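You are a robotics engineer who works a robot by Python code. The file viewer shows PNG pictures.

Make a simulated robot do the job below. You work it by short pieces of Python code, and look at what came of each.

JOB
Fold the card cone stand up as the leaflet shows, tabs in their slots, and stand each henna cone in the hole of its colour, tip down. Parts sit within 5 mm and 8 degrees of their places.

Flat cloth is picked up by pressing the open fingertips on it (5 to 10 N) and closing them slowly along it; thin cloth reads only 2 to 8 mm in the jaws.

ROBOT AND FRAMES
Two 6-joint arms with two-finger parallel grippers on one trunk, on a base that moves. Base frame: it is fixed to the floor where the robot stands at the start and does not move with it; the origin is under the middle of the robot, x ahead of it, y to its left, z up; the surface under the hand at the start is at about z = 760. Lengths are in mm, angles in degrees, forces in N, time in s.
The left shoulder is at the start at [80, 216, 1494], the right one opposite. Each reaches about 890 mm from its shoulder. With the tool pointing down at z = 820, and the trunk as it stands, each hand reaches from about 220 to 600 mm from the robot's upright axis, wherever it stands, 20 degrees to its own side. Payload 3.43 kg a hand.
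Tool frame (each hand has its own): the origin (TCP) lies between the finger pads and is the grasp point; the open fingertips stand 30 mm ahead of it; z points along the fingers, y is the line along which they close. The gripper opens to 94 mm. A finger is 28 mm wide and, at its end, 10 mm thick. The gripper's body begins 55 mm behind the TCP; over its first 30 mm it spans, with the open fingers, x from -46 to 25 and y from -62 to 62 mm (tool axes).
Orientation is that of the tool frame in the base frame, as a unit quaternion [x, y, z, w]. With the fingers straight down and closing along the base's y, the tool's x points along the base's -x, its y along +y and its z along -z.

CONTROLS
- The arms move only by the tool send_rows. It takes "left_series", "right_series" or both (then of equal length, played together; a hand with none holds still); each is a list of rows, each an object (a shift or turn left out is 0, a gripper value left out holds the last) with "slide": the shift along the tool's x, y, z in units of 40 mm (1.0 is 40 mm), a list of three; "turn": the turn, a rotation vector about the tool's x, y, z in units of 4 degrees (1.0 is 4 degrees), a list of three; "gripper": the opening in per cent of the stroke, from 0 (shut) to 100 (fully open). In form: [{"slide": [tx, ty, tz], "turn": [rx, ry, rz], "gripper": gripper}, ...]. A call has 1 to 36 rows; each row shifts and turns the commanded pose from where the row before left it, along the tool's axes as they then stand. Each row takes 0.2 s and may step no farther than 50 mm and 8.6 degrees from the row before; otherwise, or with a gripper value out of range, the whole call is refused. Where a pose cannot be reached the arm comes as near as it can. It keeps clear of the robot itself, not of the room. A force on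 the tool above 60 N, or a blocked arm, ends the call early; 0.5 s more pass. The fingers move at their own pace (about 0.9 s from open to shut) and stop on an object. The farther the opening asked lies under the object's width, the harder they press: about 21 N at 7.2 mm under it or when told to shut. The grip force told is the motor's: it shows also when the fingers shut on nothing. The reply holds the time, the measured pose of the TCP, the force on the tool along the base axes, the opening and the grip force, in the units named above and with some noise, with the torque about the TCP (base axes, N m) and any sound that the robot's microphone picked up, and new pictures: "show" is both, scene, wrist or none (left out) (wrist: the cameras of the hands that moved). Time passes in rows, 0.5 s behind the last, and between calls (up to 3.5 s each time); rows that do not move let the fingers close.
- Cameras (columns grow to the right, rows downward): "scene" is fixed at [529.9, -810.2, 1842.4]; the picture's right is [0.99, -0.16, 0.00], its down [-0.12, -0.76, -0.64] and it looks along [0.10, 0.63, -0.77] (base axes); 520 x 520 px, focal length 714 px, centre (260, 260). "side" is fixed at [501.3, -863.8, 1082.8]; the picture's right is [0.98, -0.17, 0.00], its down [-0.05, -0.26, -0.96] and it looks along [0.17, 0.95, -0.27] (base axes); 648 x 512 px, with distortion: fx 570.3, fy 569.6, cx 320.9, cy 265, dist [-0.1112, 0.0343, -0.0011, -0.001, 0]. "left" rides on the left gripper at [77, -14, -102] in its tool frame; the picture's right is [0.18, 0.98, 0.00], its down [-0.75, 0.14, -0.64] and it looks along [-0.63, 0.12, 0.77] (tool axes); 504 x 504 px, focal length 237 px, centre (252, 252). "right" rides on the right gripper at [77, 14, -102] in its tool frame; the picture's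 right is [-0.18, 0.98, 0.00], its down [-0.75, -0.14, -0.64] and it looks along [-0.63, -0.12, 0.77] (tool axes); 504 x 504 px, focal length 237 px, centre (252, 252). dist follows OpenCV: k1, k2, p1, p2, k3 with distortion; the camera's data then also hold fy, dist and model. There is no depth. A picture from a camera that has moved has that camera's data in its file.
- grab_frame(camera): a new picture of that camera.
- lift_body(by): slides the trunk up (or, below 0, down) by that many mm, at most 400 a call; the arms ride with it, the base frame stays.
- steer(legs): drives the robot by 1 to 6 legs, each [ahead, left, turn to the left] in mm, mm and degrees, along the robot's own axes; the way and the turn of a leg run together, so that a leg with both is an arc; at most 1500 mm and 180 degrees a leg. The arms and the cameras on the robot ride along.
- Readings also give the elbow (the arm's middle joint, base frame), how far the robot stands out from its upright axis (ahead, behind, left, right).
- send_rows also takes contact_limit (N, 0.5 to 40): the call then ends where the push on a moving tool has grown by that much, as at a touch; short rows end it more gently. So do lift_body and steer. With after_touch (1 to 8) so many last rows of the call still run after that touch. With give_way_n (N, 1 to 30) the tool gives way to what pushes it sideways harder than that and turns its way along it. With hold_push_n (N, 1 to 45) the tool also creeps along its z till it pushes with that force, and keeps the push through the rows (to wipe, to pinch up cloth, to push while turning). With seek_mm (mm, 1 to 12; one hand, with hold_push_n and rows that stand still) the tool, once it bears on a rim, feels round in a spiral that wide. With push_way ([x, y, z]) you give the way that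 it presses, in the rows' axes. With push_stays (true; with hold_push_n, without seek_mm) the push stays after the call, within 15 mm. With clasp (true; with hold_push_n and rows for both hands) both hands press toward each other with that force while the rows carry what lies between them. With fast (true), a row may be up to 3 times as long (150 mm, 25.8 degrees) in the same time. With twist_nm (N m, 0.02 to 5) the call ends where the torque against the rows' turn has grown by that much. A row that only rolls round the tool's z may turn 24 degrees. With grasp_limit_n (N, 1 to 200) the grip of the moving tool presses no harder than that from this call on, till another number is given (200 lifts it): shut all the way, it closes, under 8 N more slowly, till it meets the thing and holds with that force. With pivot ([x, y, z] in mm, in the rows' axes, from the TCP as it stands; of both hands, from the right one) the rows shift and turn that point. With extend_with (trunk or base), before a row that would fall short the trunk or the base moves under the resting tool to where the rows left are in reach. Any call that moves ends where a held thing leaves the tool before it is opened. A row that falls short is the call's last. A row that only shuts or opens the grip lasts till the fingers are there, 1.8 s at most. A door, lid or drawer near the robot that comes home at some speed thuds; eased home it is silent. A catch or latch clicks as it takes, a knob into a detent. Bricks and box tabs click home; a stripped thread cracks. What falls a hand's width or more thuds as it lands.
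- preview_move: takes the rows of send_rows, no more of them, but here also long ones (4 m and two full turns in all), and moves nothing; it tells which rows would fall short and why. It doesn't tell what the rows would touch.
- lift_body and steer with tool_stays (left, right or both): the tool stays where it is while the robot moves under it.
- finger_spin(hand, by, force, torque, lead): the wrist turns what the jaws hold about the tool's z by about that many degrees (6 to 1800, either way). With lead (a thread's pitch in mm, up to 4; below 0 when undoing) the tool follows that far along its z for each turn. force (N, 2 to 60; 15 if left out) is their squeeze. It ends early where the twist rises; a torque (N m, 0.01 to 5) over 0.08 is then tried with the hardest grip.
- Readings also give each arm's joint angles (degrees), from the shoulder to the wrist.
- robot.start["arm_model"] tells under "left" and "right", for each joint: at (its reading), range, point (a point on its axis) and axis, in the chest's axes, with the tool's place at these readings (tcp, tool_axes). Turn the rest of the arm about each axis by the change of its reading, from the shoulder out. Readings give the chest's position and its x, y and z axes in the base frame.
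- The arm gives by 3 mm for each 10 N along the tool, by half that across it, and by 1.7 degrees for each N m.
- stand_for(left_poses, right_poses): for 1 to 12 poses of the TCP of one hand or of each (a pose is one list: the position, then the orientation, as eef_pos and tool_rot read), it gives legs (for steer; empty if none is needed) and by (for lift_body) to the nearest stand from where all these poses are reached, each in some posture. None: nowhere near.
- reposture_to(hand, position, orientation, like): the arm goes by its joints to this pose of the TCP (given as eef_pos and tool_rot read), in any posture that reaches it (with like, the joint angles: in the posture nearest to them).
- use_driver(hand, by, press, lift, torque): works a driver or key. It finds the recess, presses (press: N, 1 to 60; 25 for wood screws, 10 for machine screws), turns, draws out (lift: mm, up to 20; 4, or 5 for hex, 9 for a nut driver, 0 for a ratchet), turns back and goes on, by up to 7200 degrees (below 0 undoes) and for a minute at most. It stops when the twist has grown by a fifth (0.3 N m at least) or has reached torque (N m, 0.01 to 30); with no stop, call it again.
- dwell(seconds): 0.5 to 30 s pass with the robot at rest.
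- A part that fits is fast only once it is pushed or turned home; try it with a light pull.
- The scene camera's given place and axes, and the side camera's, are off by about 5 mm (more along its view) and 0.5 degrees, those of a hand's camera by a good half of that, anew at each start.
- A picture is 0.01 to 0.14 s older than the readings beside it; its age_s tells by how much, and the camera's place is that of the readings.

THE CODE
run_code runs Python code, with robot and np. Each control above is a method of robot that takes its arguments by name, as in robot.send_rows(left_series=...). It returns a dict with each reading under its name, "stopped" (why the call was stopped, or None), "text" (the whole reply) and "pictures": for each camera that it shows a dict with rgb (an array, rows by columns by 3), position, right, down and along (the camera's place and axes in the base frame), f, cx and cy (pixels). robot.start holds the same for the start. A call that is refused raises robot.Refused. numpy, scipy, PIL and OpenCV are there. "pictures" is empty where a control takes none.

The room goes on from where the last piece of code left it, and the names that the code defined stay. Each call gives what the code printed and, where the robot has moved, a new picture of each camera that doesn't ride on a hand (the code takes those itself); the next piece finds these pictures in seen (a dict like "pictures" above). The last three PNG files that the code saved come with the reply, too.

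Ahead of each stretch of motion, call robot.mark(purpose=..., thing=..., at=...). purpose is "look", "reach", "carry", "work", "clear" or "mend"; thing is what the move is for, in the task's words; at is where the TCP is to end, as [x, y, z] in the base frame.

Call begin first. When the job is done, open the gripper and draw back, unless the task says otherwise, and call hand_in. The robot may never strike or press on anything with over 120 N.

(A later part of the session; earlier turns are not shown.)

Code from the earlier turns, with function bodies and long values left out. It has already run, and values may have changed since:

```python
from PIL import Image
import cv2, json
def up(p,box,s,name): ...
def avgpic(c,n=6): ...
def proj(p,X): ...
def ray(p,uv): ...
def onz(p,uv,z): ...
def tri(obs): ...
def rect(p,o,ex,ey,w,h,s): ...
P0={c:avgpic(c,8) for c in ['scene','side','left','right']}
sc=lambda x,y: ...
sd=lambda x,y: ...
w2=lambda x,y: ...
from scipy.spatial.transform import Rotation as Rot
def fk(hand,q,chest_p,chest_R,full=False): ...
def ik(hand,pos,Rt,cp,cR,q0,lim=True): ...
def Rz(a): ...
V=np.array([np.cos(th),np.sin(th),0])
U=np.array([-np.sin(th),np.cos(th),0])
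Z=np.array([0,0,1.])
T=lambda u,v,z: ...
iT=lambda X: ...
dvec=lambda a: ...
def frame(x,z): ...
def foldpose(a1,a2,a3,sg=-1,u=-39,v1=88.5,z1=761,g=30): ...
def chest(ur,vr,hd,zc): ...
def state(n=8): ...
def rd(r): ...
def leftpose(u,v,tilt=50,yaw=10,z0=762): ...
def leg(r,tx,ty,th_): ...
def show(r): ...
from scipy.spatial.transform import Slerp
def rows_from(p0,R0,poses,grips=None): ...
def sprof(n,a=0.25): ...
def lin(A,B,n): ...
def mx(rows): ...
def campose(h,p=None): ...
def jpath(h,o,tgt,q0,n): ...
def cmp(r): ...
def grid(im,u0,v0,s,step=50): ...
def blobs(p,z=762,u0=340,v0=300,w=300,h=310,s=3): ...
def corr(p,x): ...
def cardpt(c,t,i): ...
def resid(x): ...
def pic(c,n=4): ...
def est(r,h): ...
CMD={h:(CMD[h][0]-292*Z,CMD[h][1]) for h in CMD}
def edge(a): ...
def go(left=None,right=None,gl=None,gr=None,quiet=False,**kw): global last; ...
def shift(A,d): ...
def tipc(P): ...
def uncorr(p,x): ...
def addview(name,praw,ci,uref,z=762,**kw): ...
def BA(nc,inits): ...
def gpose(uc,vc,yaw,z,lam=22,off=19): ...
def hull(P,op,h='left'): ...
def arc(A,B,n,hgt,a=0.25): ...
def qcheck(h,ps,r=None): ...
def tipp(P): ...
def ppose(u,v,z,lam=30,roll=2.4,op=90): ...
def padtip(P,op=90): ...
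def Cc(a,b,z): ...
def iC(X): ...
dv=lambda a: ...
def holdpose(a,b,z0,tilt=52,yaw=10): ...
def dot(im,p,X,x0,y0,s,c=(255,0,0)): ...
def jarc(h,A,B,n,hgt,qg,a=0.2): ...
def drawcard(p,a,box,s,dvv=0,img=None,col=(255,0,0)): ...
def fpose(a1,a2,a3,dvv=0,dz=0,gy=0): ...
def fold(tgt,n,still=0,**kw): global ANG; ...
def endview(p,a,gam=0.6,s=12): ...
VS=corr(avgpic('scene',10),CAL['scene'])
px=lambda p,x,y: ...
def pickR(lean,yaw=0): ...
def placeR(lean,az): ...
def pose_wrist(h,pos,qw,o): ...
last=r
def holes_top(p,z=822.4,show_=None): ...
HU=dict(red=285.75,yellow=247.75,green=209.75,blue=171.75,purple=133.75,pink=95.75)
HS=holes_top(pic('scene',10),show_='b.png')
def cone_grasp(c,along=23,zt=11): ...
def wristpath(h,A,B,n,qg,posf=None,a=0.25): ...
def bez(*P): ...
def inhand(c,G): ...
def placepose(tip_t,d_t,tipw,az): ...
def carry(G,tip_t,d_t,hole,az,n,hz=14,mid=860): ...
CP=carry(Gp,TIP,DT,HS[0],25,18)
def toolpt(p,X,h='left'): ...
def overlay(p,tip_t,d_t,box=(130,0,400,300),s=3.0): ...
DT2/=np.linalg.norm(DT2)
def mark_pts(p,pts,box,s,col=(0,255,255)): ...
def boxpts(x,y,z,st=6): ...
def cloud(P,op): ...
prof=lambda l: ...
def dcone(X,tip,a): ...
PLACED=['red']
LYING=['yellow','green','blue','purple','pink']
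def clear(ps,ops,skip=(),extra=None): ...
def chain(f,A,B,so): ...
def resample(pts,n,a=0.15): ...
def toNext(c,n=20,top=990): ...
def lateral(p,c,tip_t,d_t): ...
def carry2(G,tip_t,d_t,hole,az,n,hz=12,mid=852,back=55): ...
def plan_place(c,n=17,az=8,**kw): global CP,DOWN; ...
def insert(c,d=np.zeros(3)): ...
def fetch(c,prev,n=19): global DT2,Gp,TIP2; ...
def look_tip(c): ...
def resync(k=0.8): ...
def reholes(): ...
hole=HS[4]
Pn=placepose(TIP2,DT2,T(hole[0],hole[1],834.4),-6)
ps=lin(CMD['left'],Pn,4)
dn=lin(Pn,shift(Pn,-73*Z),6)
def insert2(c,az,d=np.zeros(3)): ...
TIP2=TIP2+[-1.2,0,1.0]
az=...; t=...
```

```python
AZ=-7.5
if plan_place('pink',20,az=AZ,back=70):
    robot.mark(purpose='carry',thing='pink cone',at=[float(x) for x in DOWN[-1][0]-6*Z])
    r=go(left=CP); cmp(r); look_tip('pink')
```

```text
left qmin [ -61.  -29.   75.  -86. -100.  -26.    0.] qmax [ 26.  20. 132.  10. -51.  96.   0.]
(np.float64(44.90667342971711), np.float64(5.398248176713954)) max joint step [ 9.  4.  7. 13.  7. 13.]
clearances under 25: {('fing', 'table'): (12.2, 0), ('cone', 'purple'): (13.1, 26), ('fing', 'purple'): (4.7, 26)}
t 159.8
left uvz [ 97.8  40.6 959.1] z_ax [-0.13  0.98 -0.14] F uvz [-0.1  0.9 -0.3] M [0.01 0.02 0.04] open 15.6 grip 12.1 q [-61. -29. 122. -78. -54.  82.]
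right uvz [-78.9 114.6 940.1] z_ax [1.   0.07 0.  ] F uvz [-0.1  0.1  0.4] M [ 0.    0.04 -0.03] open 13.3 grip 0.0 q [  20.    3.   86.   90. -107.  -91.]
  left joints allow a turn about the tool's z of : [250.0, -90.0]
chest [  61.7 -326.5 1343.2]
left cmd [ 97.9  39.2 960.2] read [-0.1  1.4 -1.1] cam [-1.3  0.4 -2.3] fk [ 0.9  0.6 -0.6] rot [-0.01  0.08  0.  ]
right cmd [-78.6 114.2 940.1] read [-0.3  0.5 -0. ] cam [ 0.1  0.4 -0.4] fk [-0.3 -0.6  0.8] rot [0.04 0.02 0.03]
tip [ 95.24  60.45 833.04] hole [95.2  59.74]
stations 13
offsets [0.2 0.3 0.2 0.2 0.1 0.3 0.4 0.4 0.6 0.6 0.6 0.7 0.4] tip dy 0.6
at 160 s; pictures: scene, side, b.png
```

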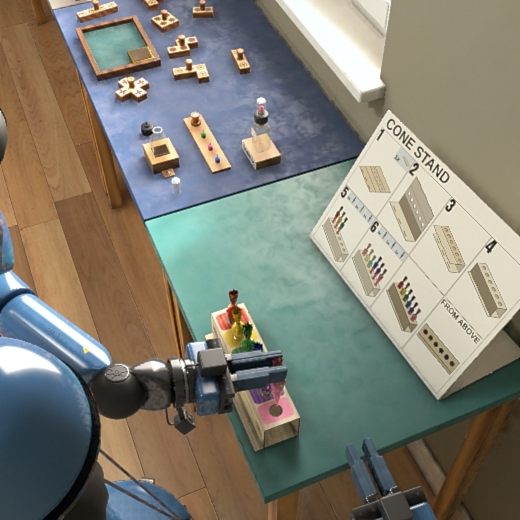

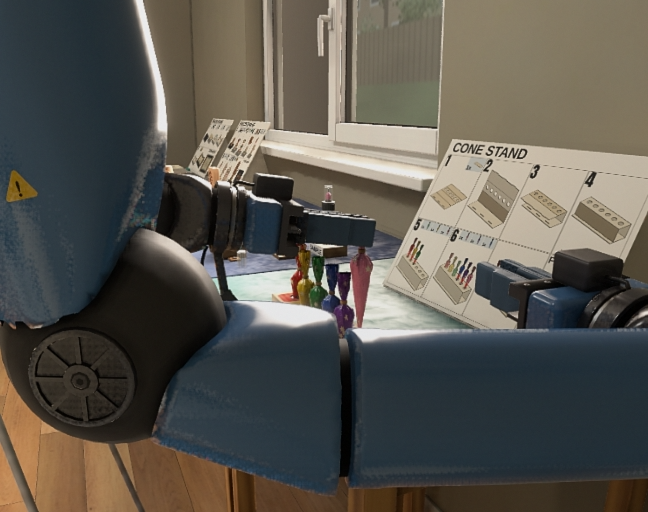

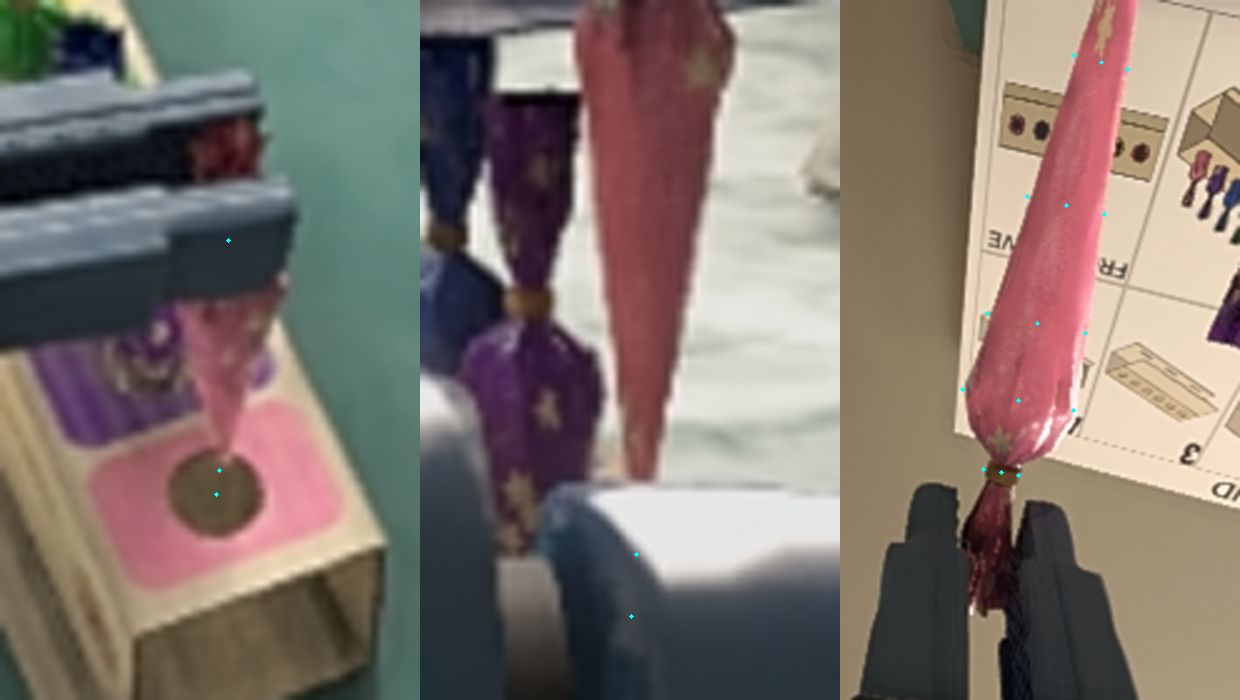

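```python
resync(0.8)
ok=insert2('pink',AZ,-0.4*U-0.4*V); print(ok)
```

```text
clearances under 25: {('cone', 'purple'): (13.6, 7), ('fing', 'purple'): (5.2, 7)}
every row is in reach
touch True [ 94.13  59.75 762.2 ] [0.6, -0.8, 0.5] 15.6
True
at 163 s; pictures: scene, side, c.png
```

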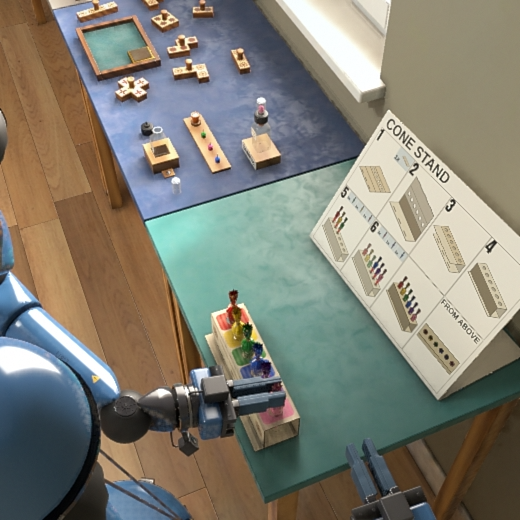

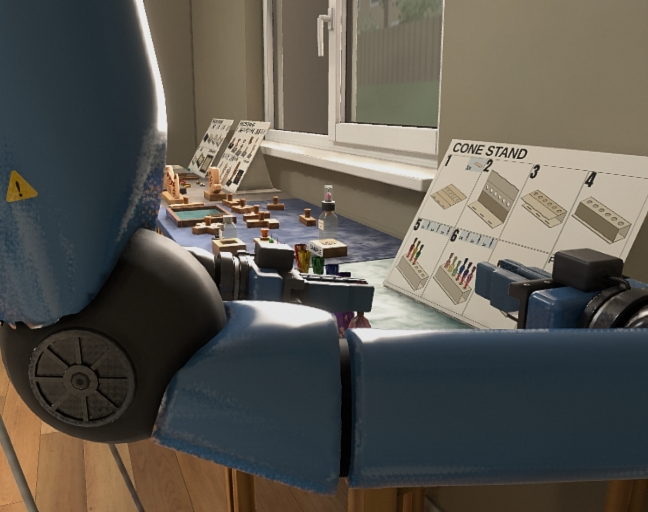

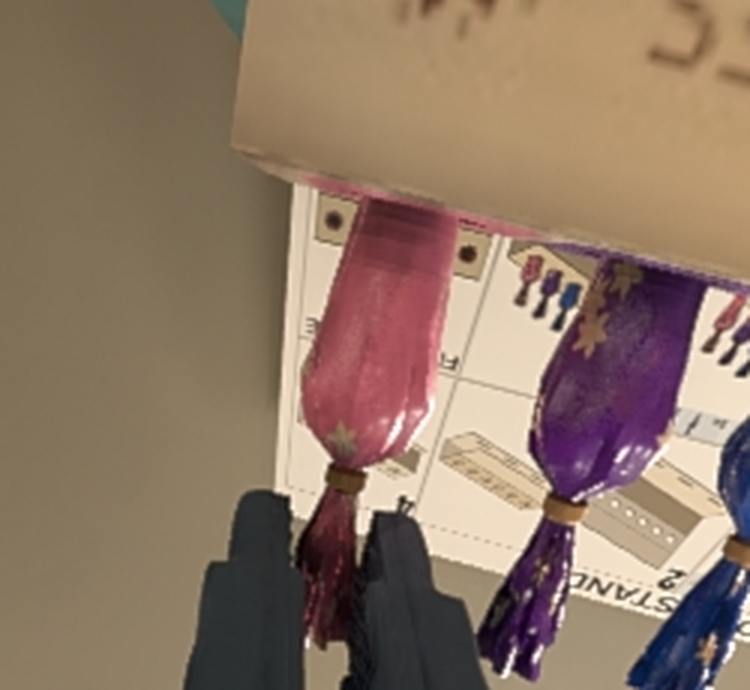

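```python
A=CMD['left']
robot.mark(purpose='clear',thing='pink cone',at=[float(x) for x in T(250,60,1010)])
go(left=[A],gl=22,quiet=True)
r=go(left=lin(A,shift(A,42*Z+3*V),4))
pl_=pic('left',6); pr_=pic('right',6); ps_=pic('scene',8); pd_=pic('side',8)
def axes_overlay(im,u0,z0,s):
    im=im.copy()
    for h in HH:
        x=int((u0-h[0])*s)
        for z in range(824,900,6): cv2.circle(im,(x,int((z0-z)*s)),1,(0,255,255),-1)
    return im
HH=np.array([[95.15+38.07*(5-i),59.7-0.22*(5-i)] for i in range(6)])
Image.fromarray(axes_overlay(rect(pl_,T(320,59.3,915),-U,-Z,260,125,4.5),320,915,4.5)).save('a.png')
up(pr_,(200,0,400,200),5,'b.png')
```

```text
t 164.8
left uvz [ 98.5  43.9 929.4] z_ax [-0.13  0.98 -0.14] F uvz [ 0.4 -0.7  0.1] M [ 0.01 -0.06  0.01] open 21.6 grip 0.1 q [-60. -28. 117. -81. -53.  88.]
right uvz [-78.9 114.6 940.1] z_ax [1.   0.07 0.  ] F uvz [-0.6  0.6  0.4] M [-0.01 -0.   -0.01] open 13.3 grip 0.1 q [  20.    3.   86.   90. -107.  -91.]
  left joints allow a turn about the tool's z of : [260.0, -80.0]
chest [  61.7 -326.5 1343.2]
at 165 s; pictures: scene, side, a.png, b.png
```

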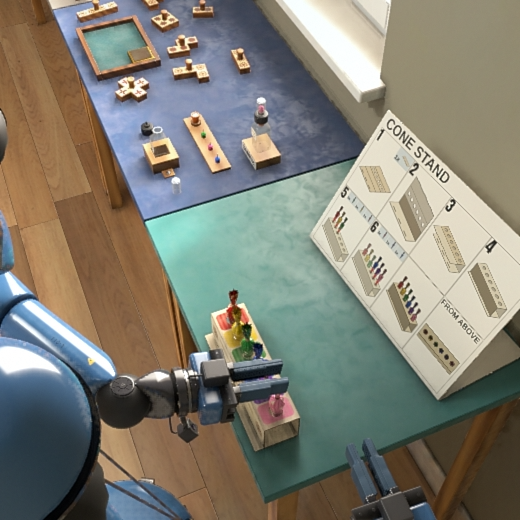

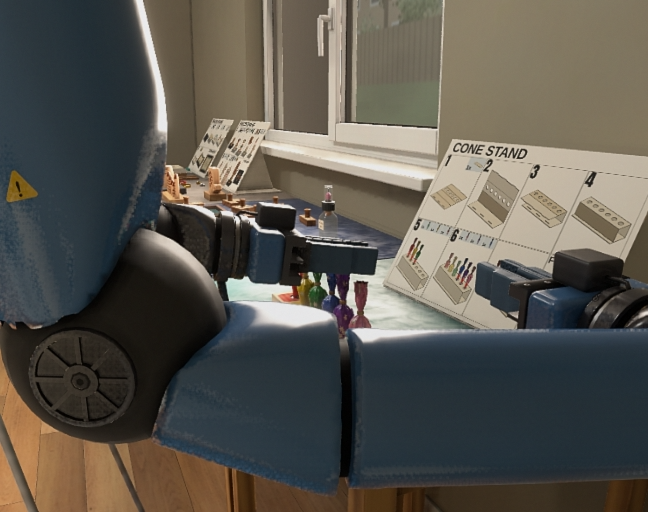

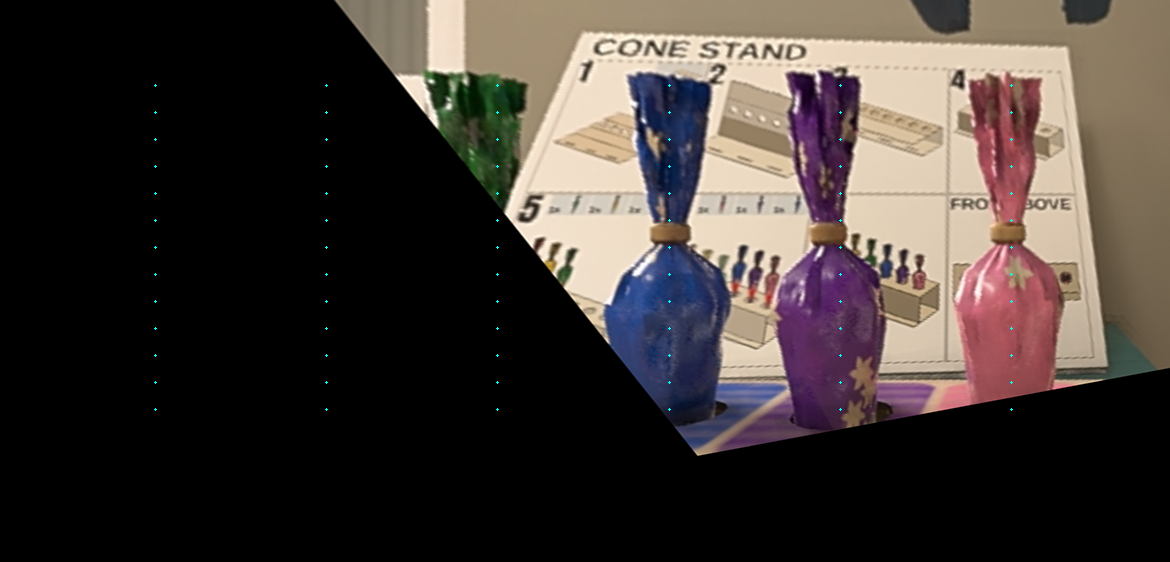

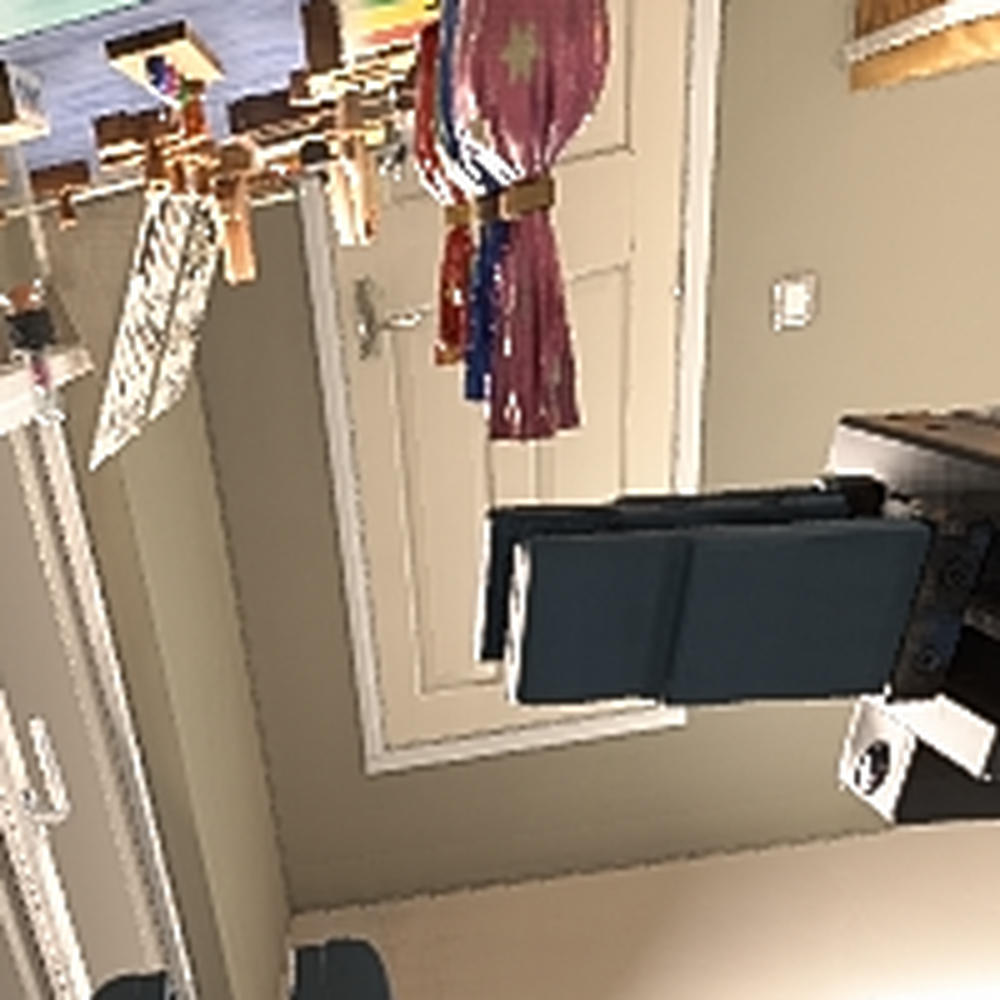

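```python
A=CMD['left']; E=(T(380,120,1030),Rz(8)@pickR(55))
ps=chain(bez(A[0],A[0]+70*Z+10*U,E[0]-90*U,E[0]),A[1],E[1],zip(sprof(14),np.r_[0,sprof(13)]))
qs=qcheck('left',ps); m=mx(rows_from(*A,ps)); print(m); res=clear(ps,[22]*2+[94]*12)
t=robot.preview_move(left_series=rows_from(*A,ps))['text']; print(t)
if t.startswith('every') and all(v[0]>5 for v in res.values()):
    robot.mark(purpose='clear',thing='cone stand',at=[float(x) for x in E[0]])
    r=go(left=ps,right=[CMD['right']]*14,gl=[None]*2+[94]*12,gr=94,grasp_limit_n=200)
    ps_=pic('scene',10); pd_=pic('side',8); pl_=pic('left',6); pr_=pic('right',6)
    pts=[T(h[0],h[1],z) for h in HH for z in(822.4,863.3,898)]
    Image.fromarray(mark_pts(ps_,pts,(195,280,315,460),6)).save('a.png')
    Image.fromarray(mark_pts(pd_,pts,(270,230,390,340),8)).save('b.png')
    up(pl_,(0,0,504,330),2,'c.png')
```

```text
left qmin [-60. -33. 117. -81. -74. -11.   0.] qmax [ 22. -15. 144.  12. -45.  87.   0.]
(np.float64(36.73851486736153), np.float64(3.142745876620477))
clearances under 25: {('fing', 'purple'): (15.2, 0), ('fing', 'pink'): (11.4, 0)}
every row is in reach
t 168.0
left uvz [ 380.8  118.9 1030.1] z_ax [ 0.12  0.81 -0.57] F uvz [-0.   0.1  0.1] M [-0.01 -0.02 -0.02] open 93.3 grip 0.1 q [ 22. -15. 143.  12. -74. -12.]
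right uvz [-79.2 115.5 939.5] z_ax [1.   0.07 0.  ] F uvz [-0.6 -0.9  0.8] M [ 0.   -0.01 -0.01] open 93.7 grip 0.0 q [  20.    3.   86.   90. -107.  -91.]
  left joints allow a turn about the tool's z of : [160.0, -180.0]
  right joints allow a turn about the tool's z of : [260.0, -80.0]
chest [  61.7 -326.5 1343.2]
at 168 s; pictures: scene, side, a.png, b.png, c.png
```

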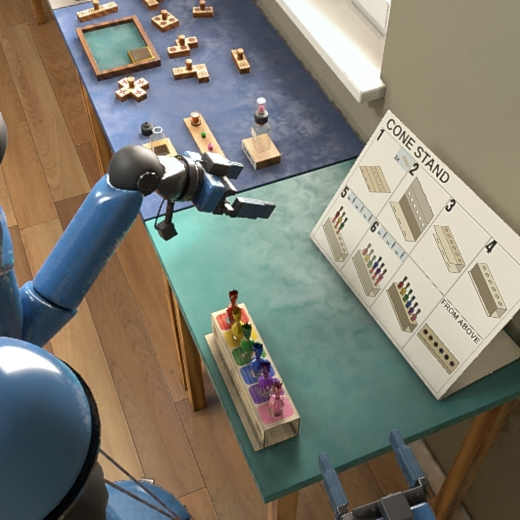

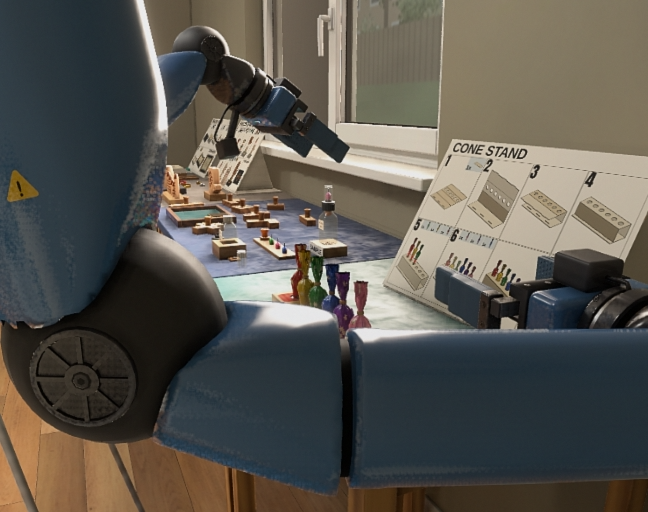

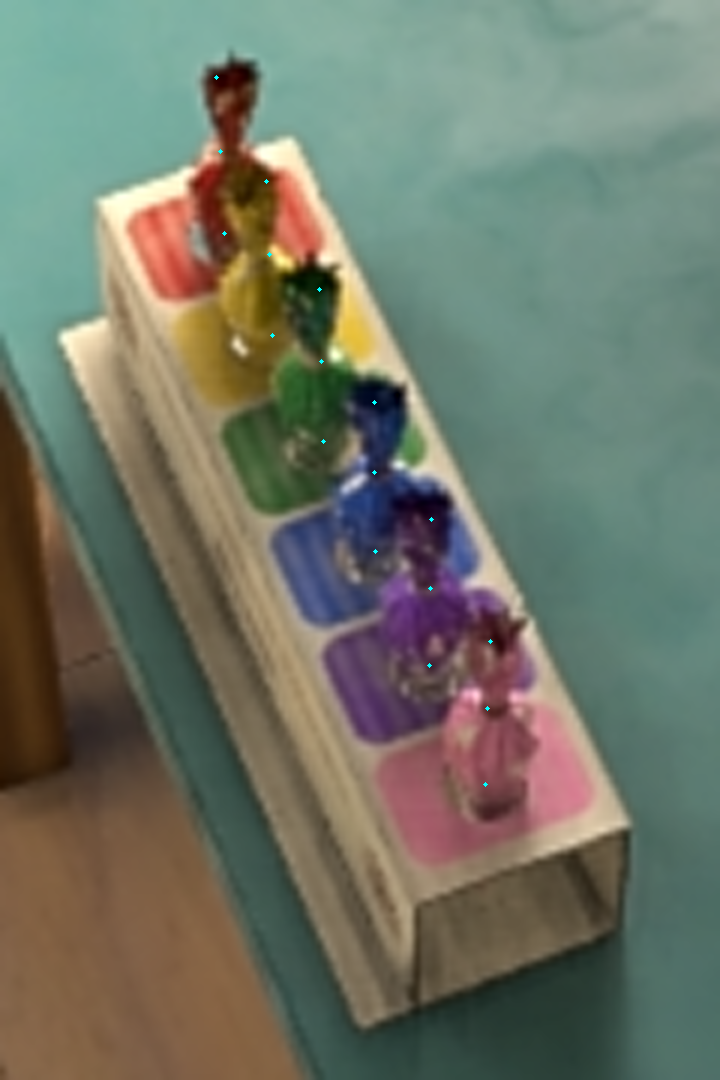

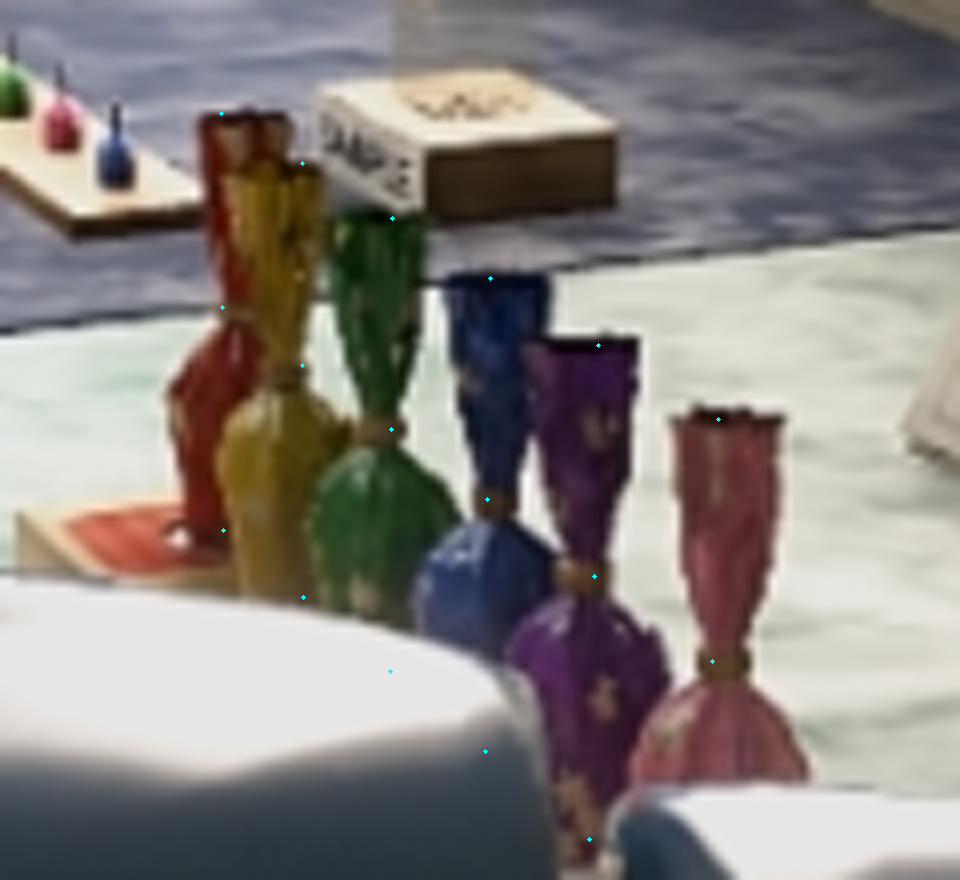

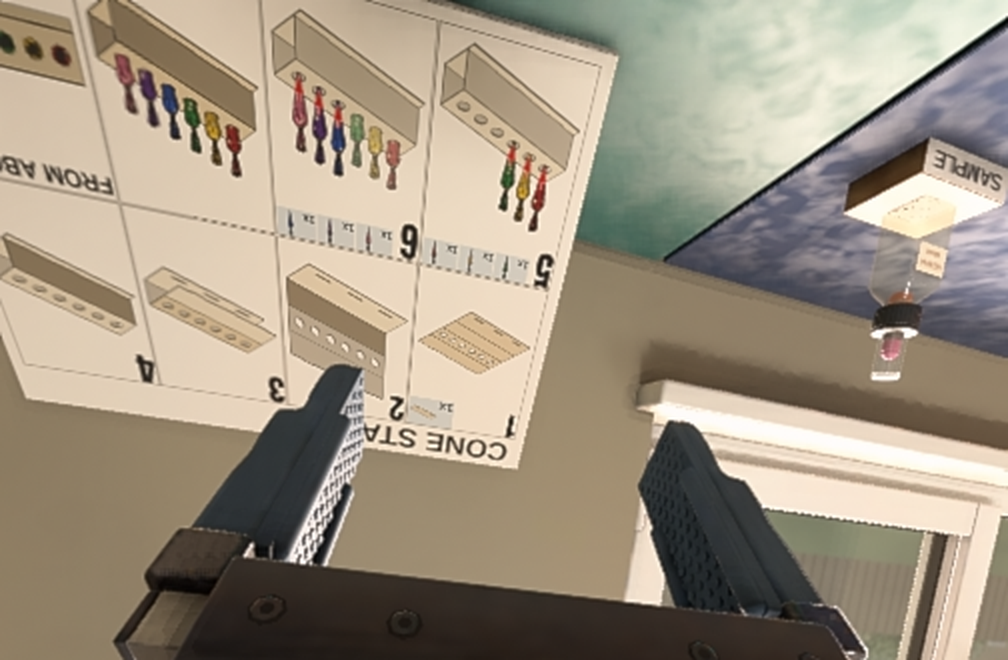

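```python
e=lambda x,y:np.array([195+x/6,280+y/6])
def onu(p,uv,u):
    d=ray(p,uv); t=(u-iT(p['position'])[0])/(d@U); return iT(p['position']+t*d)
for nm,xy in(('top front',(416,901)),('top back',(629,826)),('bottom back',(621,934)),('wall foot',(417,1003)),('lip',(362,1029))): print(nm,onu(ps_,e(*xy),69.8).round(1))
d=np.abs(ps_['rgbf']-VS['rgbf']).mean(2); d0=np.abs(ps_['rgbf']-P0['scene']['rgbf']).mean(2)
Image.fromarray(np.hstack([ps_['rgb'],np.repeat(np.clip(d0*4,0,255).astype(np.uint8)[...,None],3,2)])).save('a.png')
```

```text
top front [ 69.8  29.5 825.4]
top back [ 69.8  89.9 822.2]
bottom back [ 69.8  90.5 758.3]
wall foot [ 69.8  30.1 764.2]
lip [ 69.8  14.2 761.2]
at 168 s; pictures: a.png
```

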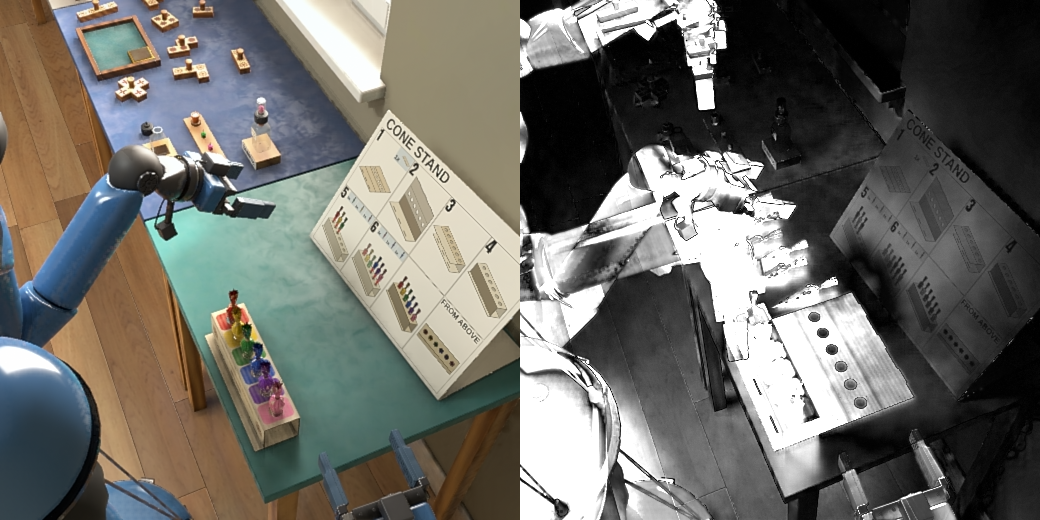

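Request:
hand_in()

```text
Handed in.
```

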